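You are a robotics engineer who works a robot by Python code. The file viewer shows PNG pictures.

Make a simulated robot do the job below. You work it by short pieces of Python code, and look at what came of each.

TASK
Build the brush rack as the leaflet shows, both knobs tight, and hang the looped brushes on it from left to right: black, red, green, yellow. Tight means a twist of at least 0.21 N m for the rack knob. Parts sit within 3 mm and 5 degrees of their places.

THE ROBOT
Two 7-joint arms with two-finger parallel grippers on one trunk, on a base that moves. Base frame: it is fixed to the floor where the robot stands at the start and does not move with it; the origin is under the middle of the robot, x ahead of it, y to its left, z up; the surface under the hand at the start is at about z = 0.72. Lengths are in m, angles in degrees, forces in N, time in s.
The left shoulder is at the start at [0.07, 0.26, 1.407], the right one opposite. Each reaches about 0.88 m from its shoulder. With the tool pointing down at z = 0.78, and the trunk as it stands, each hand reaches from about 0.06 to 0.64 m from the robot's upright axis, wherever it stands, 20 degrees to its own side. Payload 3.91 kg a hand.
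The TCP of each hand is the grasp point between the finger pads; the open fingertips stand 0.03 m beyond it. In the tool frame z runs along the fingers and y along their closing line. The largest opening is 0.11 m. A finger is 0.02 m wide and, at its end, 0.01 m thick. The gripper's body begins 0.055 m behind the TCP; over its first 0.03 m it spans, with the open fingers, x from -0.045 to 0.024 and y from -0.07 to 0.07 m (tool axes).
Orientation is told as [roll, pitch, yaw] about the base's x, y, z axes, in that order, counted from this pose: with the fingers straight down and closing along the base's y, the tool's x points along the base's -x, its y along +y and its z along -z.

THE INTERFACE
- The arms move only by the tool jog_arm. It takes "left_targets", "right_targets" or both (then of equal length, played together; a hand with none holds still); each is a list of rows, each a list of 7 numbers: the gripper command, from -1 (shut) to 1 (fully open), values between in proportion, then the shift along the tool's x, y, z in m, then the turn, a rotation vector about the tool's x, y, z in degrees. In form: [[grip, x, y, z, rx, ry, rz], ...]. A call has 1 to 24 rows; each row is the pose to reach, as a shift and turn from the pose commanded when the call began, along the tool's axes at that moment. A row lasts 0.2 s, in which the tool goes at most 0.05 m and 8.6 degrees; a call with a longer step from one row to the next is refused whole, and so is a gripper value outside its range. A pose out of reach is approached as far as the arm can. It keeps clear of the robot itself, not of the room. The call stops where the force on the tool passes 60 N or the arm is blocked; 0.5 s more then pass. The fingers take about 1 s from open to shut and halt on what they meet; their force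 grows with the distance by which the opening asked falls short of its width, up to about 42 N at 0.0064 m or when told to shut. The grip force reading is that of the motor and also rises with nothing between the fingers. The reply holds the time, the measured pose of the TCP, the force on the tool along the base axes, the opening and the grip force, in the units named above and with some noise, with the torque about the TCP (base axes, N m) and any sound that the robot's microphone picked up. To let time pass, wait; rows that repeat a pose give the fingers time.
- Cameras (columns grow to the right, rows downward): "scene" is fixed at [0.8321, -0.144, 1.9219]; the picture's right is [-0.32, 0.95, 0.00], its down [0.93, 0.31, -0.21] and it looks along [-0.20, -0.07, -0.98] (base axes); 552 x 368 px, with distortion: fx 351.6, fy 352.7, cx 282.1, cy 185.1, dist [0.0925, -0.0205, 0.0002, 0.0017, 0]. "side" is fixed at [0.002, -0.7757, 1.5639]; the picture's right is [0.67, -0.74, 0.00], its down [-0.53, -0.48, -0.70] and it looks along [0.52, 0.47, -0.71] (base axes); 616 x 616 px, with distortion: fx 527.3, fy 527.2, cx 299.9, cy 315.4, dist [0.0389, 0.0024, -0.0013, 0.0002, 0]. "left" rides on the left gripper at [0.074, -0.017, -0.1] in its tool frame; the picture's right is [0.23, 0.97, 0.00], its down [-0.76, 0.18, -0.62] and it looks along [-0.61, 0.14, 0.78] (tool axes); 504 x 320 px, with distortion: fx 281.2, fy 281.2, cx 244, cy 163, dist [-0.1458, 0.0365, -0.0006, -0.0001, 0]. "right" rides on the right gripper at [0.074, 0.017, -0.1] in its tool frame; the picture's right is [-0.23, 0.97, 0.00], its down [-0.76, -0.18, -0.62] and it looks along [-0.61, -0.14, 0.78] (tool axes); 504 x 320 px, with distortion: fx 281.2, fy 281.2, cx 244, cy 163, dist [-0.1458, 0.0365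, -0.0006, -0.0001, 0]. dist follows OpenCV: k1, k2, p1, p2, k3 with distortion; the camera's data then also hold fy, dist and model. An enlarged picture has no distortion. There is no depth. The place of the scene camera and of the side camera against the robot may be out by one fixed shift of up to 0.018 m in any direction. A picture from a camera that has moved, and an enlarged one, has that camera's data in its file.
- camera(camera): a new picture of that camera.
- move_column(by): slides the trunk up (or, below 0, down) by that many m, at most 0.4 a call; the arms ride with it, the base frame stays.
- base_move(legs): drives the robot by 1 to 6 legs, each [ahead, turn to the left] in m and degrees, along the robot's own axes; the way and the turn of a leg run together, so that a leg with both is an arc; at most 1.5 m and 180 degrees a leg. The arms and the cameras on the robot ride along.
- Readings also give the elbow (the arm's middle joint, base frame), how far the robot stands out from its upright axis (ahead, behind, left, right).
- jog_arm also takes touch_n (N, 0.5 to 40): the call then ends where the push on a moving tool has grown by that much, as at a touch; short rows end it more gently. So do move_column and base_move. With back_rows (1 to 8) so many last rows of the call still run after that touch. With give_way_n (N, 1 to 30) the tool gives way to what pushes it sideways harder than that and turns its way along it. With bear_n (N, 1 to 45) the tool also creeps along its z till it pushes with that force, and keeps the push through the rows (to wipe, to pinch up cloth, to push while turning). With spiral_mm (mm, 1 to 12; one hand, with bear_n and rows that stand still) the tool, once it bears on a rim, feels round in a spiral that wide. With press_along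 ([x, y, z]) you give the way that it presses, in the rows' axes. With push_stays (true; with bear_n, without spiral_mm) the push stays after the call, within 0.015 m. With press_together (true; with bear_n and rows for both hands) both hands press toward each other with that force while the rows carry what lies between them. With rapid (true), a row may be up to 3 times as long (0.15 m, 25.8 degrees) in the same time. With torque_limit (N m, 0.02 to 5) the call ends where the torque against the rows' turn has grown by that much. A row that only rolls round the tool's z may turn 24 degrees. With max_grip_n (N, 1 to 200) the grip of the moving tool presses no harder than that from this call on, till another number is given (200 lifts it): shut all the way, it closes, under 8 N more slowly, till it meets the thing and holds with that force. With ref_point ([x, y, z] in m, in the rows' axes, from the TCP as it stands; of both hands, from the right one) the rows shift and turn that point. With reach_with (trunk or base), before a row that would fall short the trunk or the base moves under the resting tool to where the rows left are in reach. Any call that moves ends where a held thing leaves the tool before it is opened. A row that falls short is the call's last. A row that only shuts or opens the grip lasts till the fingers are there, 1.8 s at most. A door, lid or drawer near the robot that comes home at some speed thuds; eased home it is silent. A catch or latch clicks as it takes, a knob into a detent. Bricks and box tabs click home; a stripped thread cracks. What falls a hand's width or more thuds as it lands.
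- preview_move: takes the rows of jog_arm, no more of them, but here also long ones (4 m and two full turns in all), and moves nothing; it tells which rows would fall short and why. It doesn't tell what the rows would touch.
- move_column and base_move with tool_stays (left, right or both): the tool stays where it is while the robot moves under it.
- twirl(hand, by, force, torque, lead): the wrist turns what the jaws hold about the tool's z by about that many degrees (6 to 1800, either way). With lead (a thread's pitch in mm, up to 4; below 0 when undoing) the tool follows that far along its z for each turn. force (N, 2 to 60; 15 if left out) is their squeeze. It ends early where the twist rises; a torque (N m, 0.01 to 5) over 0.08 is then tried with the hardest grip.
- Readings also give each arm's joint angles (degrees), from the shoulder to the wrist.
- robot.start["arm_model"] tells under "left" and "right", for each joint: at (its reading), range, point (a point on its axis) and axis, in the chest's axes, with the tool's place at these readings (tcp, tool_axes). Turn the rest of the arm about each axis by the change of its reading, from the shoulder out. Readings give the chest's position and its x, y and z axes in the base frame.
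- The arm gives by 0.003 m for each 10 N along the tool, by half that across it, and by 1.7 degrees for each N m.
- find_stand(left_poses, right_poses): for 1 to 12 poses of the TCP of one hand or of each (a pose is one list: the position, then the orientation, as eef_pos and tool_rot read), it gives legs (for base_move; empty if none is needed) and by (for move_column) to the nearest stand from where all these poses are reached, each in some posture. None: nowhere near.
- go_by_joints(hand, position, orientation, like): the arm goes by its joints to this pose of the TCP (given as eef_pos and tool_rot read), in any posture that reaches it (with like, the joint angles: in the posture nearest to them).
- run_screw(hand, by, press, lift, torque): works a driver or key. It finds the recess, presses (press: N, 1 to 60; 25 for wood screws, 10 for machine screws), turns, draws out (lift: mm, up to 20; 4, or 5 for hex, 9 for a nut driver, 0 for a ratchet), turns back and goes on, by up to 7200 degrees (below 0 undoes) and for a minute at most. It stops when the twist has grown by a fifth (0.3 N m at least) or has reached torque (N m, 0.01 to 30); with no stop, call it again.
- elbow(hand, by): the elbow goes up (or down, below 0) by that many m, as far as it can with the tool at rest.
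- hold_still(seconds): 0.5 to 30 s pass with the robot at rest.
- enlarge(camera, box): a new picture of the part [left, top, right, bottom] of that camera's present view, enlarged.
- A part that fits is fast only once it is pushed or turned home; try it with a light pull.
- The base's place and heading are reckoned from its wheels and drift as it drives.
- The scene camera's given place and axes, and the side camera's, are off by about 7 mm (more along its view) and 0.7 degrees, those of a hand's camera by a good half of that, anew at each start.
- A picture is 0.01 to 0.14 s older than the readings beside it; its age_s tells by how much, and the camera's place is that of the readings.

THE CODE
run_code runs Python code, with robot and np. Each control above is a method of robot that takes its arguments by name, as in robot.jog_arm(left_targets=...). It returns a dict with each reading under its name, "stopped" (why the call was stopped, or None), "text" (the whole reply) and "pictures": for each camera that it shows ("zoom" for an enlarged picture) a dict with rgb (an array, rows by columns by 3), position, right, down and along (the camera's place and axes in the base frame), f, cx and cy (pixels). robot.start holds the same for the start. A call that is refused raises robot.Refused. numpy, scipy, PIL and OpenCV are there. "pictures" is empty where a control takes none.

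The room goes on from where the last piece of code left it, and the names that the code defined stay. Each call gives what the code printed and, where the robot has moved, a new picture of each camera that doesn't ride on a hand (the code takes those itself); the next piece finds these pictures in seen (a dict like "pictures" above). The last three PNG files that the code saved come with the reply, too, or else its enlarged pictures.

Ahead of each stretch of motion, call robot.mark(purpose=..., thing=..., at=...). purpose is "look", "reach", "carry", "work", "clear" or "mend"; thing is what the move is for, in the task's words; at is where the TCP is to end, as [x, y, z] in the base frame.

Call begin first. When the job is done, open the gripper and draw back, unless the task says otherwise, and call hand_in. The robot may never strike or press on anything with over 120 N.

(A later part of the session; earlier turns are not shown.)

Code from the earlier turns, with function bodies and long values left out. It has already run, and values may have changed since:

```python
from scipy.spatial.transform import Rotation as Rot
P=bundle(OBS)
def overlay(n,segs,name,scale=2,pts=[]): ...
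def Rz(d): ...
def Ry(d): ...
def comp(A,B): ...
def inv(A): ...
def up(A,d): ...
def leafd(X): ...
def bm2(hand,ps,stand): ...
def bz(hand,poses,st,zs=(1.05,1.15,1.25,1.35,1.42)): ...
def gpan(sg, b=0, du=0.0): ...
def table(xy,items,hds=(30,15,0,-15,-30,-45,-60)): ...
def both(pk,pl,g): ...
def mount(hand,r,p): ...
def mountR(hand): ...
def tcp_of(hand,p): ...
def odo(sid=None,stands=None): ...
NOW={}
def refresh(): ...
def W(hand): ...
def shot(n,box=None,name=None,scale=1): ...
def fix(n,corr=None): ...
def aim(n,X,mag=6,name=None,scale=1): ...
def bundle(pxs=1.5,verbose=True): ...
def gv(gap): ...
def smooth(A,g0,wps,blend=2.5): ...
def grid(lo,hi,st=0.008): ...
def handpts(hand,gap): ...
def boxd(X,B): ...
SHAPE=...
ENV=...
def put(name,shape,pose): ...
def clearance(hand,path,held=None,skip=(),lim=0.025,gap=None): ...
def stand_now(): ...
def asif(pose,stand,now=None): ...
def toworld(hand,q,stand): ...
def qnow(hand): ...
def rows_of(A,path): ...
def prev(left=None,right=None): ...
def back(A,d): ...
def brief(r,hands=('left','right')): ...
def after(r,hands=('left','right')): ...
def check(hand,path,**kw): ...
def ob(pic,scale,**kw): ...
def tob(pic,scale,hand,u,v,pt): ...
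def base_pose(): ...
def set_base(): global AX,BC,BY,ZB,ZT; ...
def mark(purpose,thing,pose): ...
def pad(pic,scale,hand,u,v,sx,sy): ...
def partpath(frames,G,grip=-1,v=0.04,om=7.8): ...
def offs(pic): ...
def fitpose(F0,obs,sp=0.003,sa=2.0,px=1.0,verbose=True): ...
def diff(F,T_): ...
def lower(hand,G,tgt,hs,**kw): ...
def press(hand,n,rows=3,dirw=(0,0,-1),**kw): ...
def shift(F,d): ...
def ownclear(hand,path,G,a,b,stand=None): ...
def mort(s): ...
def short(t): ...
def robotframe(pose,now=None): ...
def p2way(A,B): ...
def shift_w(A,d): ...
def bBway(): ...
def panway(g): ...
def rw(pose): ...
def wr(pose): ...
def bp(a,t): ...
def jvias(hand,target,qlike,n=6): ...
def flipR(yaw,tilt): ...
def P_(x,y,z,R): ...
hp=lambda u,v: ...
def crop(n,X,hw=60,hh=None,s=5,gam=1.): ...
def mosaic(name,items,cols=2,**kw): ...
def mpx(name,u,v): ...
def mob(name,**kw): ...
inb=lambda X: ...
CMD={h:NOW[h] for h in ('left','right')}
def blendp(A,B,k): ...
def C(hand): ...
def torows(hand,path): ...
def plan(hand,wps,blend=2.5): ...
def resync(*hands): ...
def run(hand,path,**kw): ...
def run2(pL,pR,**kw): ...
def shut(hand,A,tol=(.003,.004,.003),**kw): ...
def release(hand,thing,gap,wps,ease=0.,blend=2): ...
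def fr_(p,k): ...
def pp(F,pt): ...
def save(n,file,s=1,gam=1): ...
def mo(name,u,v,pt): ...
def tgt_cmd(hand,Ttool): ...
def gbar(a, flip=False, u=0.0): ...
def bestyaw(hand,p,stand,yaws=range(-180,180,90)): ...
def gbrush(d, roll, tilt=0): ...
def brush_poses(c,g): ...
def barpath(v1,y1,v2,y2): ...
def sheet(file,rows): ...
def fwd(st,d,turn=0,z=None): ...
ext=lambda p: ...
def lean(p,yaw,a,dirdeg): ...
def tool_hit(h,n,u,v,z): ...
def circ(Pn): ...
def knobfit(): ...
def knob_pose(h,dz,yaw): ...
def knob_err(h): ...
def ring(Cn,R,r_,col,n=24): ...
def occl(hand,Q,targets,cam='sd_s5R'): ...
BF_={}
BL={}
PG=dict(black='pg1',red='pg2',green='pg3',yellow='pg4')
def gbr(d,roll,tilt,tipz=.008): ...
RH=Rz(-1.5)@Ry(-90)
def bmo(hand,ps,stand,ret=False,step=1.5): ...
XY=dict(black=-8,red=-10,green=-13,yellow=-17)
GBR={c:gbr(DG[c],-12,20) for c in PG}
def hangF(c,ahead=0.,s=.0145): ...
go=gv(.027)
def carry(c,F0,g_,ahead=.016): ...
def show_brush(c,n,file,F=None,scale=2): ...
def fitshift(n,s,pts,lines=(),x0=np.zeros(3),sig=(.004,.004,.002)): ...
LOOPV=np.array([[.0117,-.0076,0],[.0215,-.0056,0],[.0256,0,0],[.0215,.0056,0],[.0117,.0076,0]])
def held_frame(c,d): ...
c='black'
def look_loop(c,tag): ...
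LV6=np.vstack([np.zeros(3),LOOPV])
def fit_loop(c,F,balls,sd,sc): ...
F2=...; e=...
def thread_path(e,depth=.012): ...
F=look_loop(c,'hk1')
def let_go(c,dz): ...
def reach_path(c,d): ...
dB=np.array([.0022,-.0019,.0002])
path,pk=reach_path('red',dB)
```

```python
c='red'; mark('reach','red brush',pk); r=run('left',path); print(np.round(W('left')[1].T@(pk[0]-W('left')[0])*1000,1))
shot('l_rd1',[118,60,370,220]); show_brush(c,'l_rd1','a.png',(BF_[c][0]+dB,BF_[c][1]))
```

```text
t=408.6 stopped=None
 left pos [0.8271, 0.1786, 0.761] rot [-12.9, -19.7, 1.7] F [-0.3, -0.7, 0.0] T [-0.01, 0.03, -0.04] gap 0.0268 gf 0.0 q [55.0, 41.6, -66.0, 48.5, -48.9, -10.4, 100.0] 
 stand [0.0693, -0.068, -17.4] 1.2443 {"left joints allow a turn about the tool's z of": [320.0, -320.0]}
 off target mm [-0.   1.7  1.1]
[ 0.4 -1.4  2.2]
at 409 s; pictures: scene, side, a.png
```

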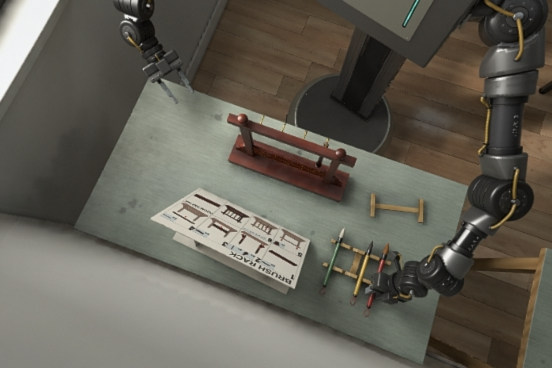

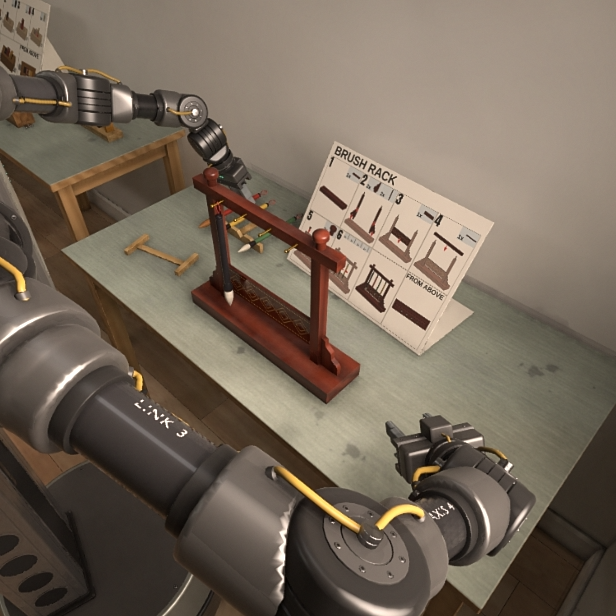

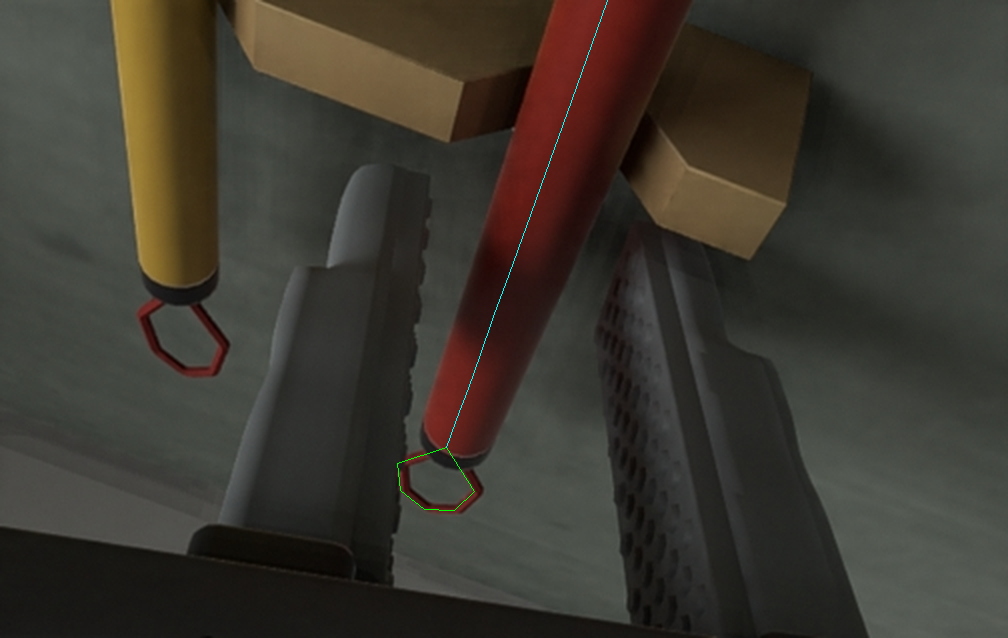

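```python
def close_on(e):
    tg=shift(C('left'),e); r=run('left',[(tg,-1),(tg,-1),(tg,-1)],max_grip_n=20); return r
print(np.round(inv(C('left'))[0]+inv(C('left'))[1]@W('left')[0],4))
r=close_on([0,-.0002,.0013]); assert .009<r['left_finger_gap']<.015
def carry(c,F0,g_,ahead=.015):
    hf=up(hangF(c,ahead),.0028); Fa=up(F0,.035)
    Fb_=(np.array([.75,max(F0[0][1]+.0,.09),.885]),Rz(-8)@Ry(-22)); Fc=(np.array([.56,.13,.995]),Rz(-14)@Ry(-62)); Fd=(np.array([.435,.03,1.015]),Rz(-14)@Ry(-85)); Fe=(hf[0]+[-.032,.035,0],hf[1])
    Fs=[(Fa,.02,7),(Fb_,.048,8),(Fc,.048,8),(Fd,.048,8),(Fe,.048,8),(hf,.025,8)]
    return [(comp(f,g_),-1,a,b) for f,a,b in Fs]
GH=held_frame(c,dB+[0,.0009,0]); print(np.round(GH[0],4),np.round(GBR[c][0],4))
F0=comp(C('left'),inv(GH)); cp=plan('left',carry(c,F0,GH),2.5)
assert check('left',cp,held=(c,GH),skip=(c,),gap=.013,lim=.03) and len(cp)<=24
mark('carry',c+' brush',comp(hangF(c,-.013,.0215),GH)); r=run('left',cp); F=look_loop(c,'hr0')
```

```text
[-0.0003  0.001  -0.001 ]
t=409.6 stopped=None
 left pos [0.829, 0.1777, 0.7601] rot [-12.9, -19.7, 1.7] F [-1.0, 0.0, 0.6] T [0.0, 0.0, -0.01] gap 0.0122 gf 13.3 q [55.0, 41.3, -66.1, 47.8, -48.7, -10.2, 99.7] 
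 stand [0.0693, -0.068, -17.4] 1.2444 {'left_mean force': [-0.11, 0.23, 0.14], 'right_mean force': [0.01, -0.18, -0.14], "left joints allow a turn about the tool's z of": [320.0, -320.0]}
 off target mm [1.5 0.7 1. ]
[-0.0559  0.0045  0.0211] [-0.0575  0.0043  0.0202]
22 rows, max step 0.046 m 7.7 deg (rv 7.7)
 preview: every row is in reach
 clearance: finger-table 9.1mm@0; finger-brushes 11.2mm@0; finger-yellow 24.8mm@0; held-table 13.1mm@0; held-brushes -4.8mm@0; held-bar 6.6mm@21;
t=414.4 stopped=None
 left pos [0.456, -0.1692, 0.9589] rot [-179.8, -70.0, 156.3] F [0.6, 0.0, 0.2] T [-0.03, 0.0, -0.02] gap 0.0124 gf 16.9 q [-2.3, 5.3, -69.2, 108.2, 60.2, 14.5, -11.6] 
 stand [0.0693, -0.068, -17.4] 1.245 {"left joints allow a turn about the tool's z of": [160.0, -190.0]}
 off target mm [-0.1 -0.9  0.8]
at 414 s; pictures: scene, side, a.png
```

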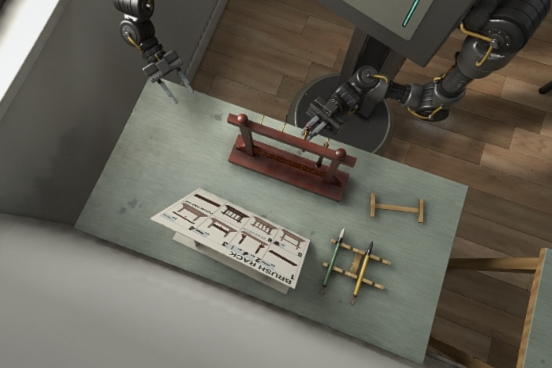

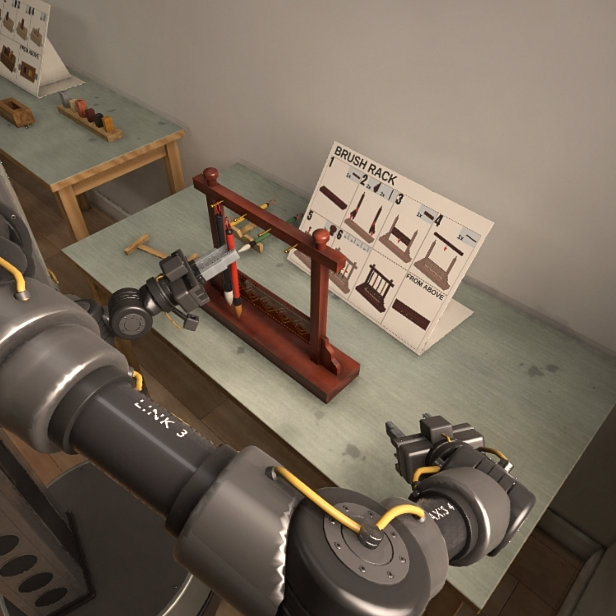

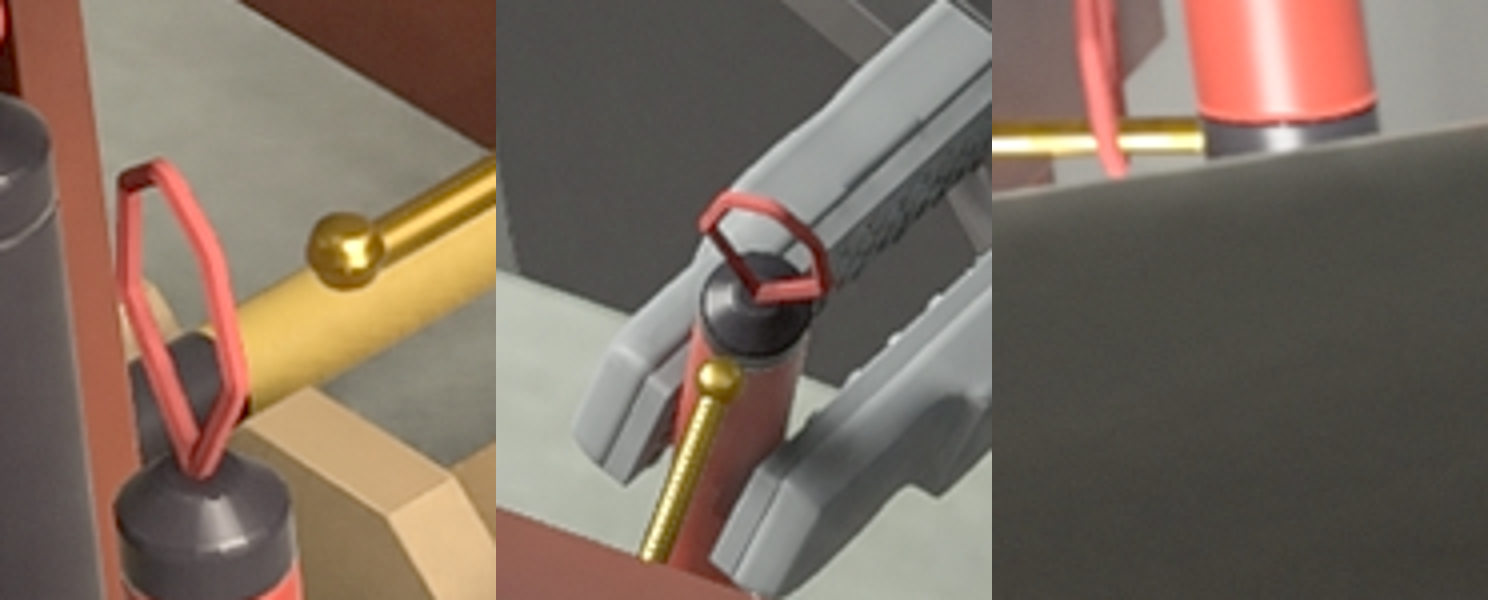

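```python
F2,e=fit_loop(c,F,[(345,250),(718,382)],[(201,473),(238,388),(213,250),(157,167),(128,183),(128,288)],[(757,294),(706,224),(729,198),(772,203),(813,243),(823,287)])
def thread_path(e,depth=.0125):
    cc=C('left'); base=cc[0]-RH@np.array([e[0],e[1],0])
    aheads=[e[2]-.004]+[a for a in (.009,.004,-.001,-.006,-.010) if a<e[2]-.006]
    path=[((base+RH[:,2]*(a-e[2]),cc[1]),-1) for a in aheads]
    path+=[((base+RH[:,2]*(-depth-e[2])-[0,0,dz],cc[1]),-1) for dz in (.002,.006,.009)]
    return path
def thread(c,F2,e,tag):
    global GH
    assert abs(e[0])<.006 and abs(e[1])<.005 and e[2]>.008
    GH=comp(inv(F2),W('left')); path=thread_path(e); assert check('left',path,gap=.013,lim=.02,skip=(c,))
    mark('work',c+' brush',path[-1][0]); r=run('left',path,touch_n=2.5)
    F=look_loop(c,tag); print(np.round(RH.T@(pp(F,(.0145,0,0))-P[PG[c]])*1000,1))
thread(c,F2,e,'hr1')
```

```text
offsets {'sc_hr0': [-1.5, 0.9], 'sd_hr0': [1.8, -0.4]} moved [-0.71  0.47  0.17] [-0.84  0.23  0.32] res [[-0.3, -1.2], [0.1, -1.3], [-1.0, 1.4], [1.0, 1.1], [-0.4, 0.3], [-0.2, -0.6], [-0.9, -0.6], [-0.6, -0.5], [-0.6, 0.0], [0.5, 1.3], [0.4, 0.7], [-0.2, -0.2]]
loop centre vs ball: up 3.8 left -0.2 toward robot 15.7 yaw [-0.9  0.2 -9.7]
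9 rows, max step 0.006 m 0.0 deg (rv 0.0)
 preview: every row is in reach
 clearance: clear
t=416.6 stopped=None
 left pos [0.4843, -0.1684, 0.9459] rot [-179.8, -69.9, 156.3] F [-0.4, -0.2, 0.9] T [-0.02, -0.01, 0.01] gap 0.0124 gf 16.6 q [0.4, 5.7, -67.0, 104.0, 59.8, 13.5, -6.7] 
 stand [0.0693, -0.068, -17.4] 1.2448 {"left joints allow a turn about the tool's z of": [170.0, -190.0]}
 off target mm [0.1 0.8 0.3]
[ -9.2   1.5 -12.5]
at 417 s; pictures: scene, side, a.png
```

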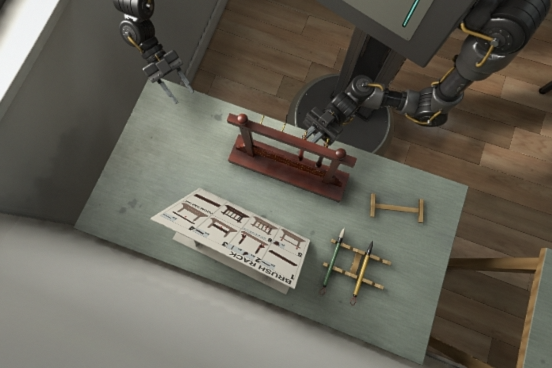

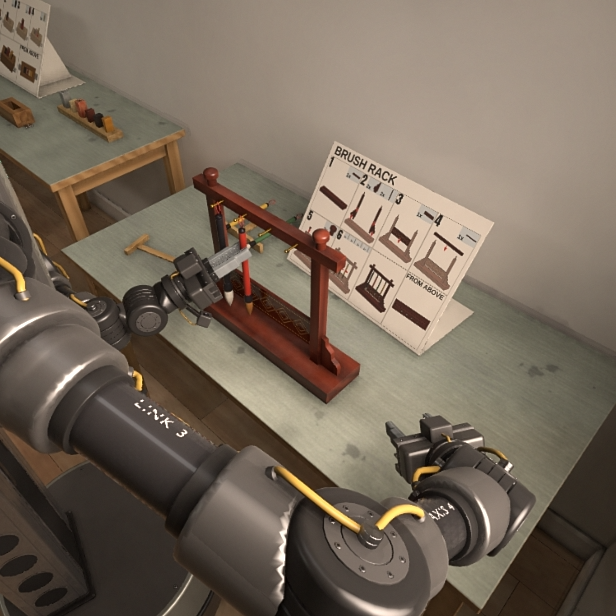

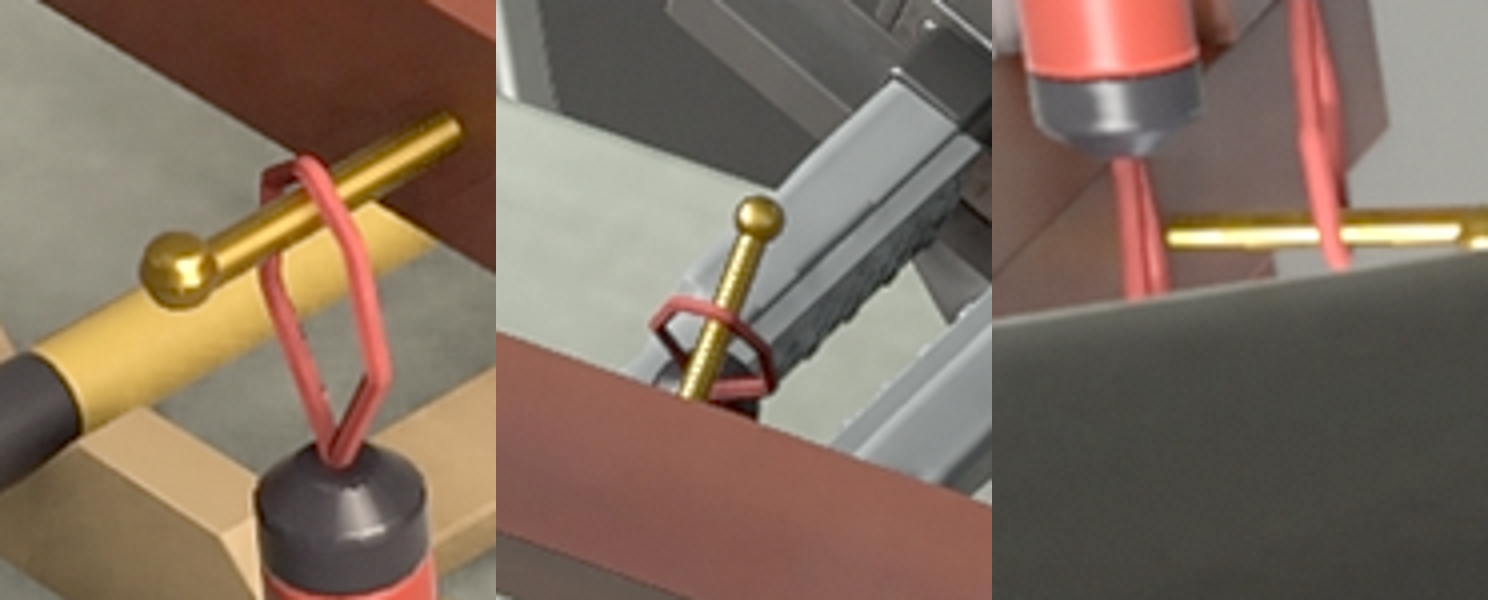

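```python
let_go(c,0)
c='green'; dB=np.array([.0022,-.0015,-.0003]); path,pk=reach_path(c,dB); ok=check('left',path,lim=.03); print(ok,len(path))
shot('sc_rest',[300,200,420,330],'b.png',1)
overlay('sc_rest',[(pp(BF_[k],(-BL[k],0,0)),pp(BF_[k],(.0256,0,0)),'cyan') for k in ('green','yellow')],'b.png',2)
```

```text
t=418.5 stopped=None
 left pos [0.4404, -0.1508, 0.9275] rot [-179.7, -70.1, 156.1] F [-0.6, 1.0, -0.3] T [-0.02, 0.03, -0.03] gap 0.0271 gf 0.2 q [-5.3, 7.3, -69.3, 105.0, 61.3, 19.4, -7.1] 
 stand [0.0693, -0.068, -17.4] 1.2448 {"left joints allow a turn about the tool's z of": [170.0, -190.0]}
 off target mm [-0.7 -0.6 -1. ]
20 rows, max step 0.048 m 8.4 deg (rv 8.4)
 preview: every row is in reach
 clearance: finger-black 22.9mm@0; finger-brushes 12.5mm@18; finger-green 5.7mm@19; finger-table 3.2mm@19;
True 20
at 419 s; pictures: scene, side, a.png, b.png
```

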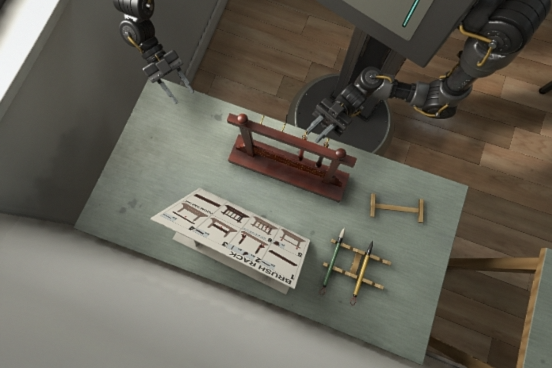

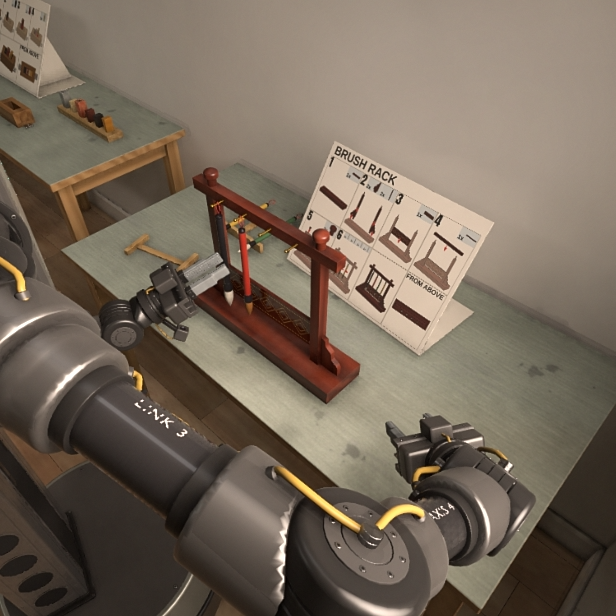

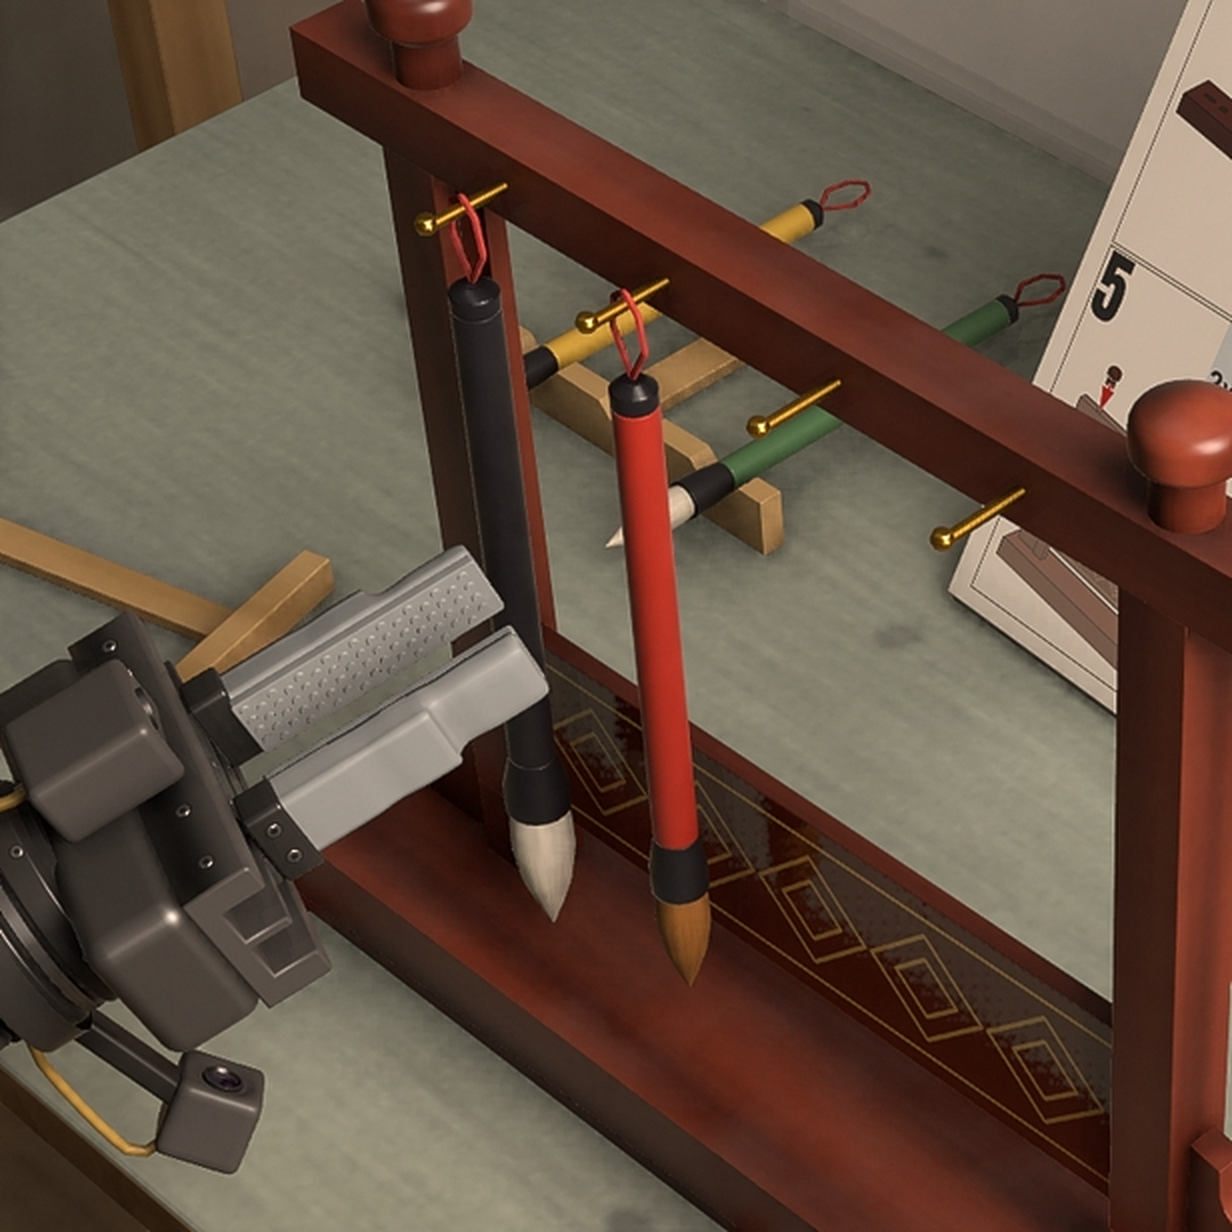

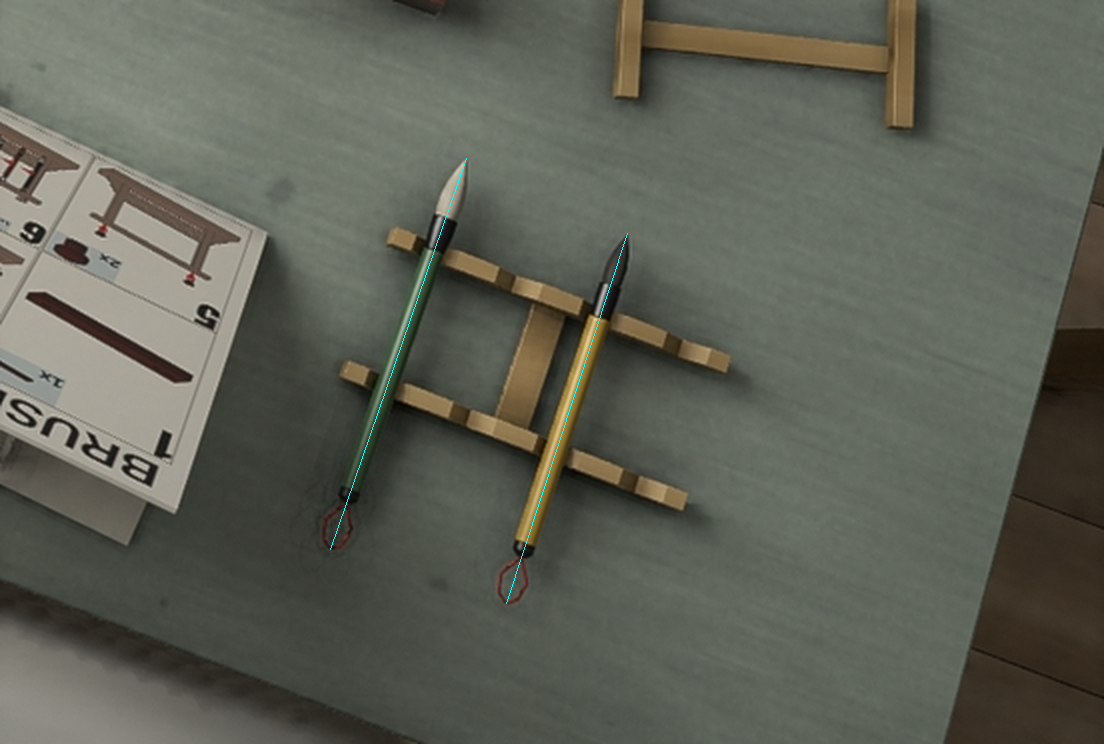

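```python
mark('reach','green brush',pk); r=run('left',path); print(np.round(W('left')[1].T@(pk[0]-W('left')[0])*1000,1))
shot('l_gr1',[118,60,370,220]); show_brush(c,'l_gr1','a.png',(BF_[c][0]+dB,BF_[c][1]))
```

```text
t=423.0 stopped=None
 left pos [0.8263, 0.0263, 0.7594] rot [-12.6, -19.7, 1.6] F [0.3, 0.4, -1.3] T [0.02, -0.02, -0.05] gap 0.0271 gf 0.0 q [58.7, 26.8, -69.2, 45.2, -48.5, -19.4, 108.1] 
 stand [0.0693, -0.068, -17.4] 1.2449 {"left joints allow a turn about the tool's z of": [330.0, -310.0]}
 off target mm [-0.1 -0.9  0.7]
[0.1 1.  1.3]
at 423 s; pictures: scene, side, a.png
```

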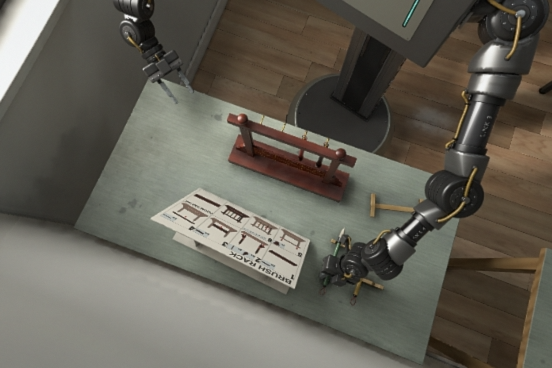

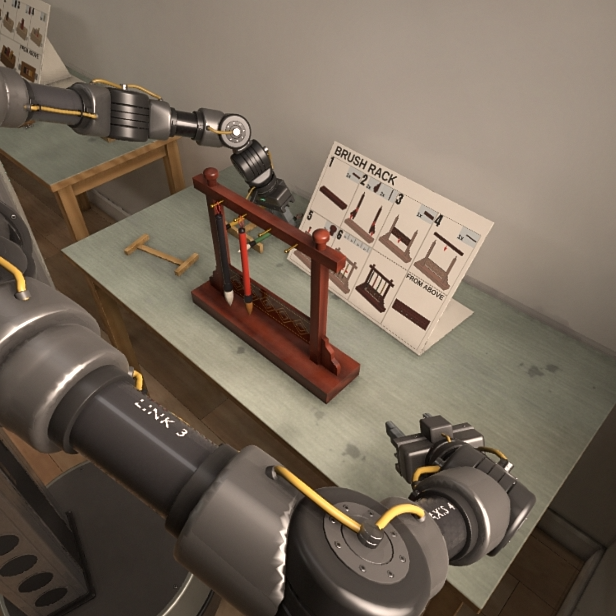

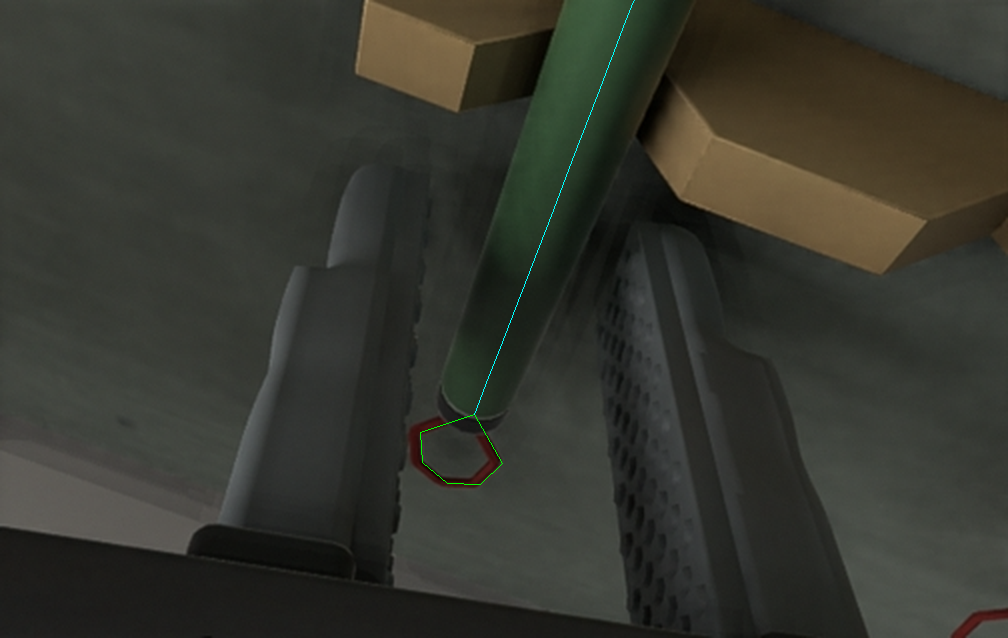

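```python
r=close_on([0,0,.0004]); assert .008<r['left_finger_gap']<.015
GH=held_frame(c,dB+[0,-.0006,0]); print(np.round(GH[0],4),np.round(GBR[c][0],4))
def carry(c,F0,g_,ahead=.015):
    hf=up(hangF(c,ahead),.0005); Fa=up(F0,.035)
    Fb_=(np.array([.75,max(F0[0][1]+.0,.09),.885]),Rz(-8)@Ry(-22)); Fc=(np.array([.56,.125,.995]),Rz(-14)@Ry(-62)); Fd=(np.array([.44,.02,1.015]),Rz(-14)@Ry(-85)); Fe=(hf[0]+[-.025,.04,0],hf[1])
    Fs=[(Fa,.022,7),(Fb_,.0495,8),(Fc,.0495,8),(Fd,.0495,8),(Fe,.0495,8),(hf,.03,8)]
    return [(comp(f,g_),-1,a,b) for f,a,b in Fs]
F0=comp(C('left'),inv(GH)); cp=plan('left',carry(c,F0,GH),2.5)
assert check('left',cp,held=(c,GH),skip=(c,),gap=.013,lim=.035) and len(cp)<=24
mark('carry',c+' brush',comp(hangF(c,-.013,.0215),GH)); r=run('left',cp); F=look_loop(c,'hg0')
```

```text
t=424.7 stopped=None
 left pos [0.8271, 0.0287, 0.7577] rot [-13.0, -19.8, 1.7] F [-0.8, -0.2, -0.2] T [0.02, 0.05, 0.01] gap 0.0108 gf 19.3 q [58.5, 27.1, -69.0, 45.4, -48.2, -19.1, 108.0] 
 stand [0.0693, -0.068, -17.4] 1.2449 {'left_mean force': [0.31, -0.11, -0.46], 'right_mean force': [-0.06, 0.21, 0.06], "left joints allow a turn about the tool's z of": [330.0, -310.0]}
 off target mm [ 0.6  1.8 -0.8]
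[-0.0432  0.0044  0.0205] [-0.0435  0.0043  0.0202]
22 rows, max step 0.049 m 7.9 deg (rv 7.9)
 preview: every row is in reach
 clearance: finger-table 8.5mm@0; finger-brushes 14.9mm@0; held-table 13.1mm@0; held-brushes -4.7mm@0; held-bar 5.9mm@21; finger-red 29.2mm@18; held-red 33.0mm@18; finger-bar 34.8mm@21;
t=429.5 stopped=None
 left pos [0.4563, -0.2325, 0.9715] rot [179.5, -69.8, 154.0] F [0.4, 0.4, -0.9] T [0.01, -0.03, 0.02] gap 0.0108 gf 19.6 q [-0.1, -2.4, -67.7, 102.1, 55.3, 13.2, -13.3] 
 stand [0.0693, -0.068, -17.4] 1.2447 {"left joints allow a turn about the tool's z of": [160.0, -120.0]}
 off target mm [ 0.9 -2.5  2.7]
at 430 s; pictures: scene, side, a.png
```

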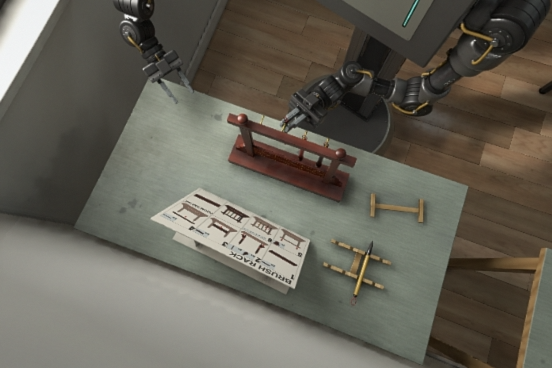

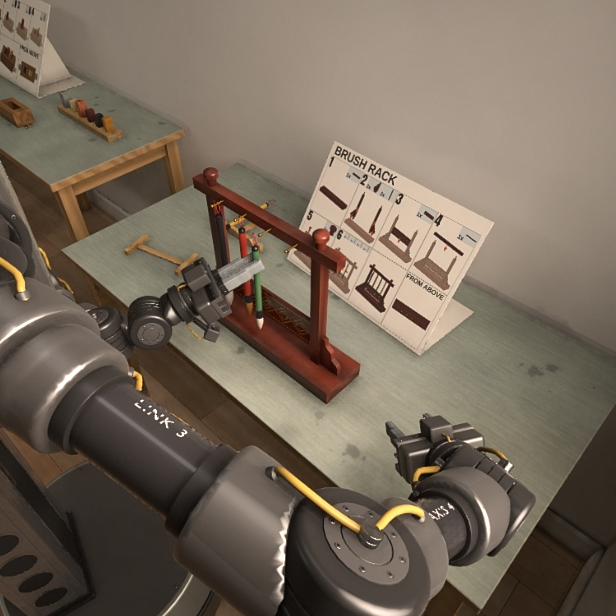

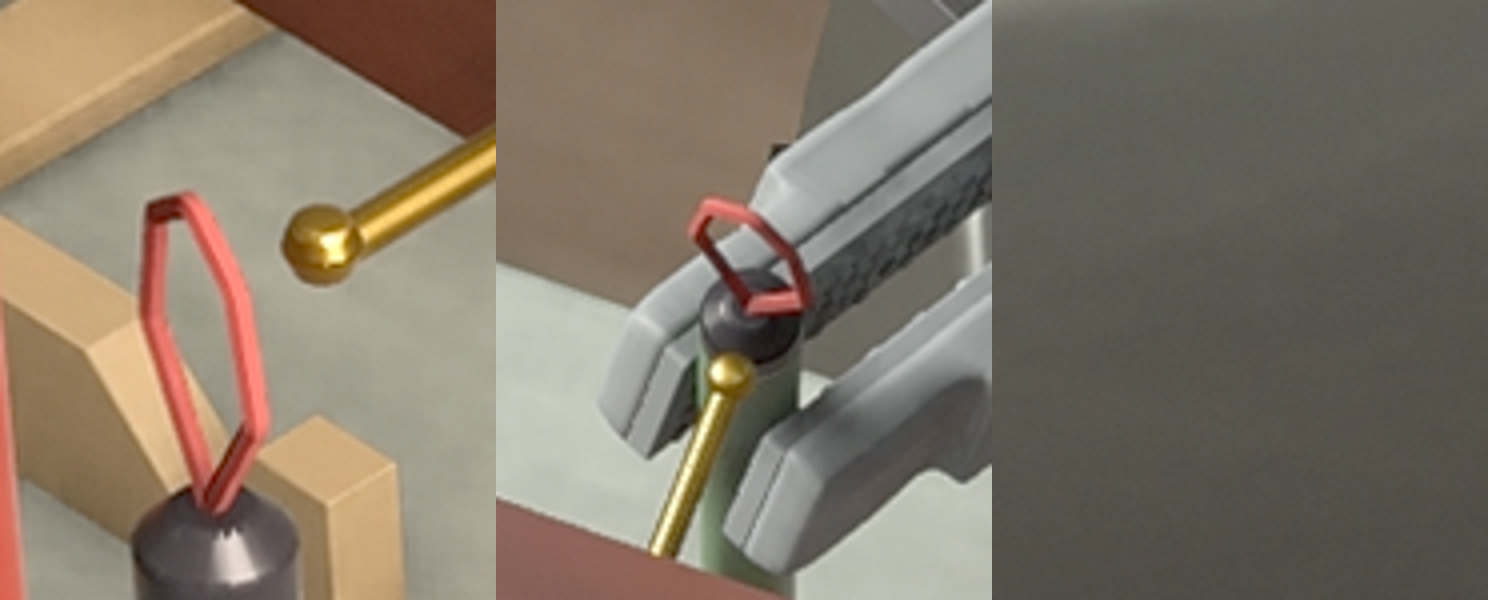

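```python
def fit_loop(c,F,balls,sd,sc):
    mob('a.png',**{PG[c]:balls})
    obs=[mo('a.png',*uv,tuple(v)) for pts in (sd,sc) for uv,v in zip(pts,LV6) if uv]
    F2=fitpose(F,obs,sa=5.); ctr=pp(F2,(.0145,0,0)); e=RH.T@(ctr-P[PG[c]]); yaw=np.degrees(Rot.from_matrix(F2[1]@RH.T).as_rotvec()); print('loop centre vs ball: up %.1f left %.1f toward robot %.1f'%tuple(e*1000),'yaw',np.round(yaw,1)); assert abs(yaw[2])<28; return F2,e
F2,e=fit_loop(c,F,[(322,244),(731,374)],[(215,508),(258,428),(238,291),(187,199),(157,211),(152,315)],[(751,303),(696,234),(710,207),(748,215),(791,256),(804,303)])
print(np.round((C('left')[0]-W('left')[0])*1000,1)); CMD['left']=blendp(CMD['left'],NOW['left'],.0)
```

```text
offsets {'sd_hg0': [-0.3, 0.1], 'sc_hg0': [0.1, -0.5]} moved [ 0.13 -0.18 -2.18] [-0.75  1.39 -0.94] res [[0.0, -1.0], [0.3, -1.1], [-0.3, 0.6], [1.6, 1.3], [0.1, 0.5], [-0.0, -0.3], [-0.4, -0.2], [-0.2, -1.3], [0.2, -0.4], [1.3, 0.8], [0.8, 0.6], [0.7, -0.7]]
loop centre vs ball: up 1.0 left -2.6 toward robot 13.8 yaw [ -0.8   1.1 -13.9]
[-0.6  1.8 -1.9]
at 430 s; pictures: none, as the robot has not moved
```

```python
def thread_path(e,depth=.0125):
    w=W('left'); R=C('left')[1]; base=w[0]-RH@np.array([e[0],e[1]+.0003,0])
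    aheads=[e[2]-.002,e[2]-.005]+[a for a in (.004,-.001,-.006,-.010) if a<e[2]-.007]
    path=[((base+RH[:,2]*(a-e[2]),R),-1) for a in aheads]
    path+=[((base+RH[:,2]*(-depth-e[2])-[0,0,dz],R),-1) for dz in (.002,.006,.0092)]
    return path
thread(c,F2,e,'hg1')
```

```text
9 rows, max step 0.005 m 0.2 deg (rv 0.0)
 preview: every row is in reach
 clearance: clear
t=431.7 stopped=None
 left pos [0.4851, -0.2315, 0.9614] rot [179.6, -69.9, 153.9] F [-0.5, 0.7, 0.9] T [-0.05, -0.01, 0.03] gap 0.0108 gf 18.7 q [2.5, -1.5, -65.5, 99.2, 54.5, 12.2, -9.2] 
 stand [0.0693, -0.068, -17.4] 1.2447 {"left joints allow a turn about the tool's z of": [170.0, -120.0]}
 off target mm [ 2.4 -0.6  0.1]
[ -9.1  -0.8 -15. ]
at 432 s; pictures: scene, side, a.png
```

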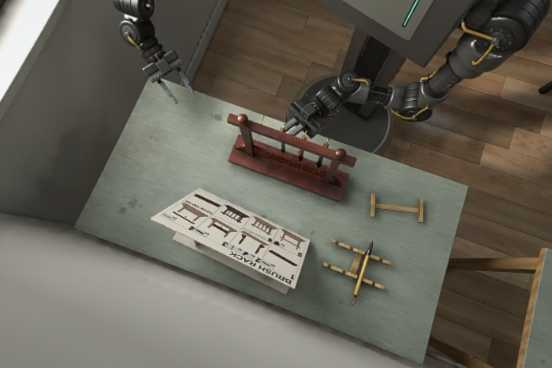

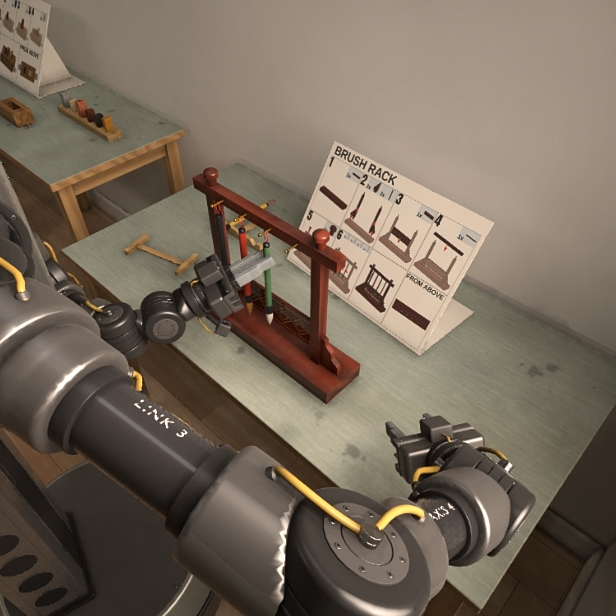

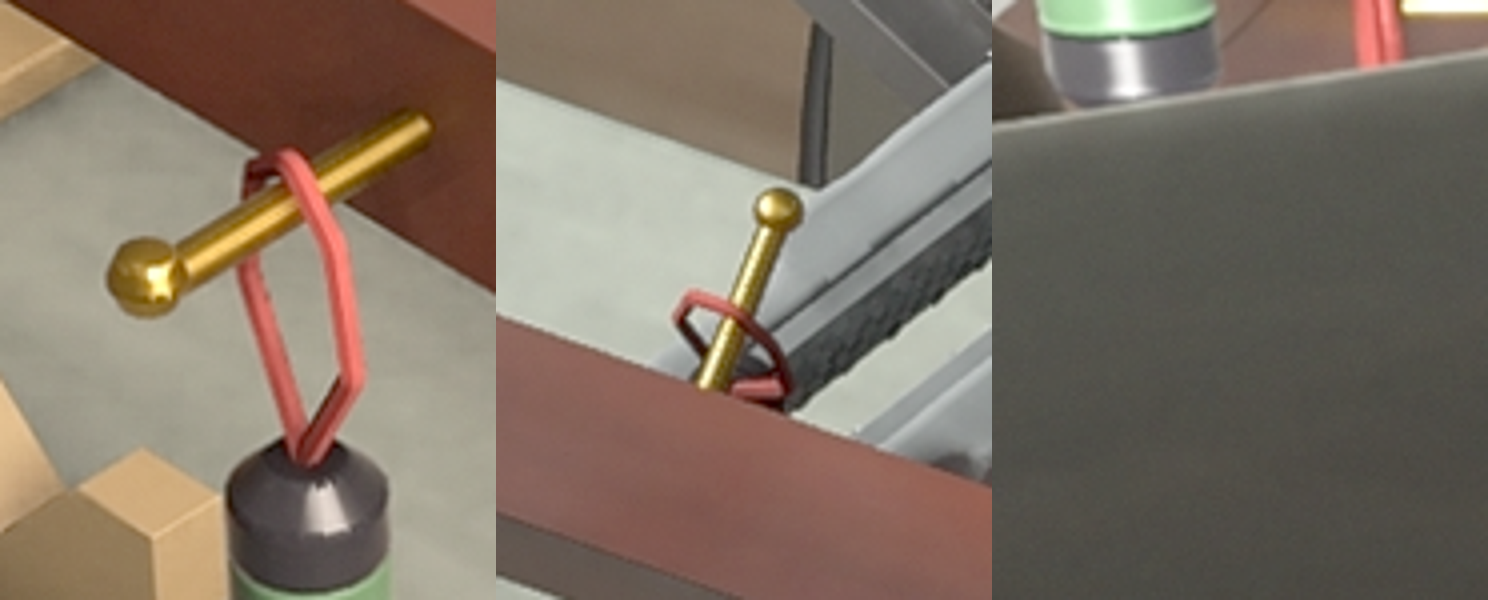

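```python
let_go(c,0)
c='yellow'; dB=np.array([.0022,-.0016,-.0003]); path,pk=reach_path(c,dB); ok=check('left',path,lim=.03); print(ok,len(path))
for xy in (-17,-21):
    XY[c]=xy; cp=smooth(pk,-1,carry(c,BF_[c],GBR[c]),2.5); hp=comp(hangF(c,-.013,.024),GBR[c])
    print(xy,len(cp),short(prev(left=[wr(p[0]) for p in path[1::2]]+[wr(pk)]+[wr(p[0]) for p in cp[::-1][::3][::-1]]+[wr(hp),wr(back(hp,.05))])),clearance('left',cp[3:]+[(hp,-1)],held=(c,GBR[c]),skip=(c,),gap=.011,lim=.03))
```

```text
t=433.4 stopped=None
 left pos [0.4417, -0.2109, 0.9443] rot [179.4, -69.9, 154.2] F [0.1, 0.0, -0.2] T [0.02, -0.02, 0.01] gap 0.0267 gf 0.0 q [-2.6, 0.7, -68.9, 101.1, 57.0, 17.1, -10.0] 
 stand [0.0693, -0.068, -17.4] 1.2447 {"left joints allow a turn about the tool's z of": [170.0, -170.0]}
 off target mm [ 0.4 -0.7  0.2]
22 rows, max step 0.047 m 8.1 deg (rv 8.1)
 preview: every row is in reach
 clearance: finger-red 20.2mm@1; finger-black 23.0mm@2; finger-brushes 7.8mm@21; finger-yellow 5.6mm@21; finger-table 3.5mm@21;
True 22
-17 23 OK finger-green 26.4mm@20; held-bar -2.7mm@20; finger-p1 17.8mm@20; body-green 27.7mm@20; held-p1 22.5mm@20; held-pan 9.8mm@20; held-knR 24.1mm@20;
-21 23 OK finger-green 24.0mm@20; held-bar -2.7mm@20; finger-p1 18.6mm@20; body-green 24.0mm@20; held-p1 22.4mm@20; held-pan 9.4mm@20; held-knR 24.5mm@20;
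at 433 s; pictures: scene, side, a.png
```

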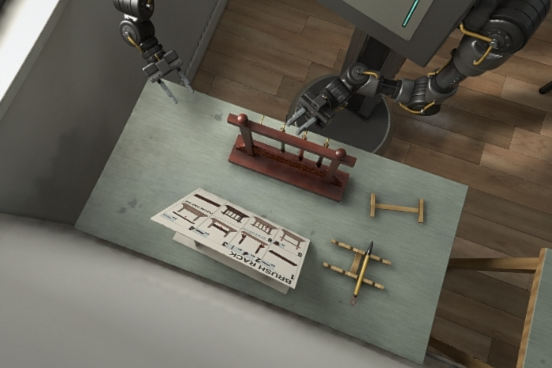

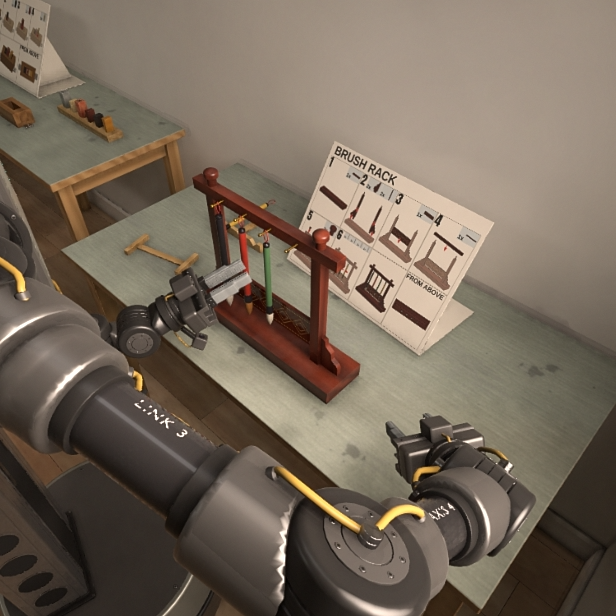

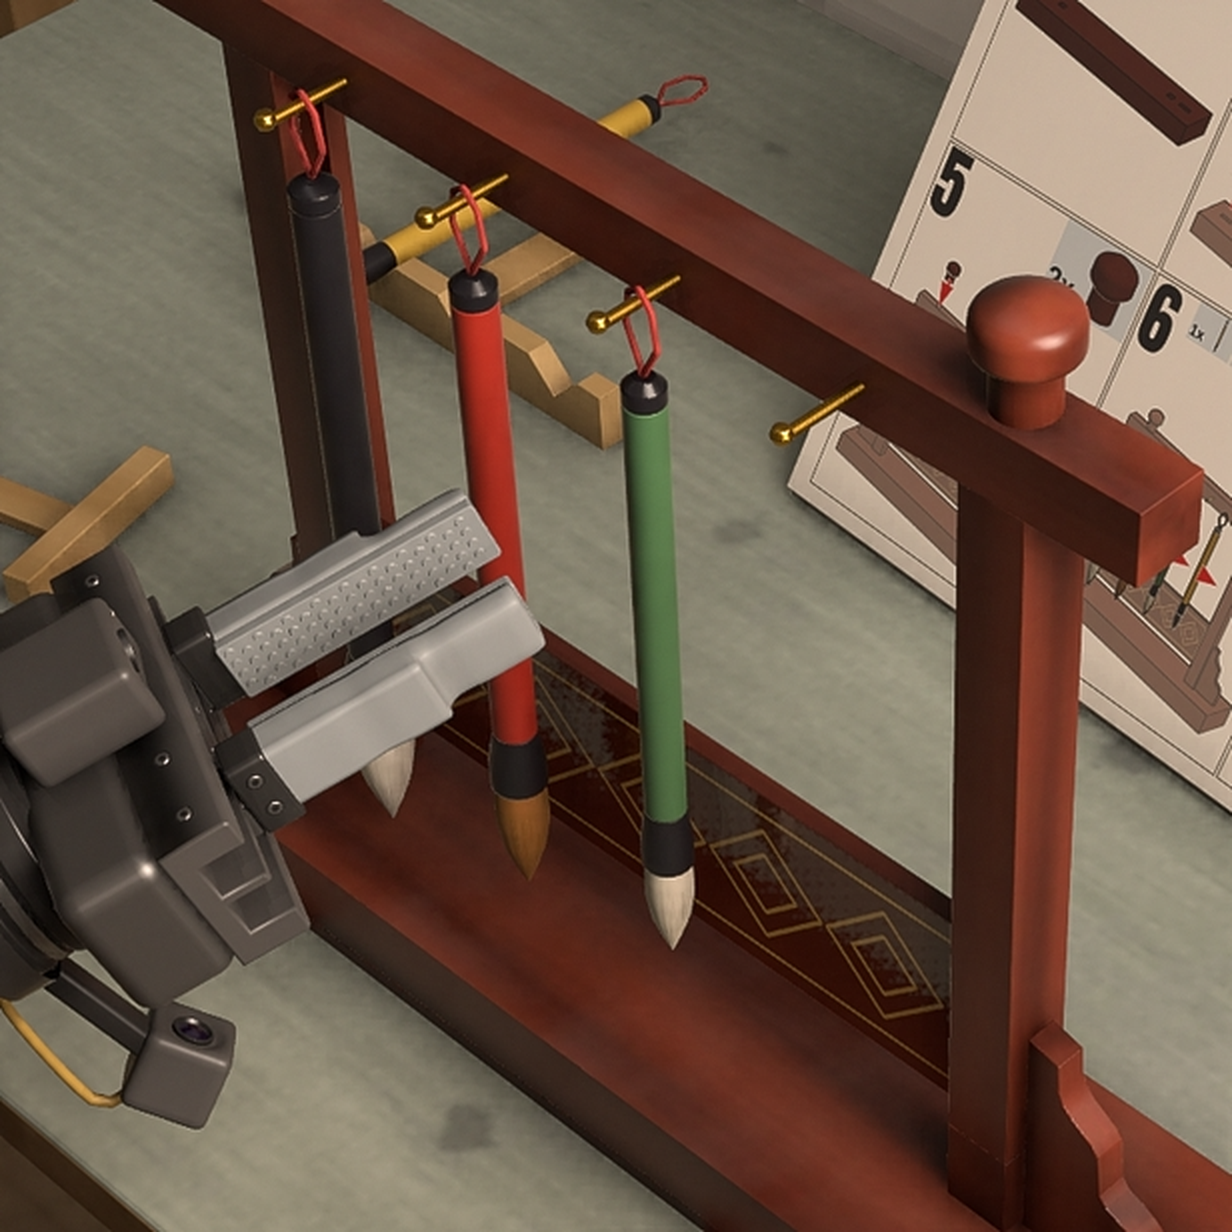

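```python
XY[c]=-17
mark('reach','yellow brush',pk); r=run('left',path); print(np.round(W('left')[1].T@(pk[0]-W('left')[0])*1000,1))
shot('l_ye1',[118,60,370,220]); show_brush(c,'l_ye1','a.png',(BF_[c][0]+dB,BF_[c][1]))
```

```text
t=438.4 stopped=None
 left pos [0.8242, 0.1266, 0.756] rot [-13.0, -19.6, 1.9] F [-0.3, 0.3, 0.1] T [-0.01, 0.02, 0.02] gap 0.0267 gf 0.0 q [54.3, 37.4, -63.8, 49.8, -49.3, -15.8, 102.2] 
 stand [0.0693, -0.068, -17.4] 1.2448 {"left joints allow a turn about the tool's z of": [320.0, -320.0]}
 off target mm [-1.6 -0.5 -3. ]
[-2.5 -0.1 -1.5]
at 438 s; pictures: scene, side, a.png
```

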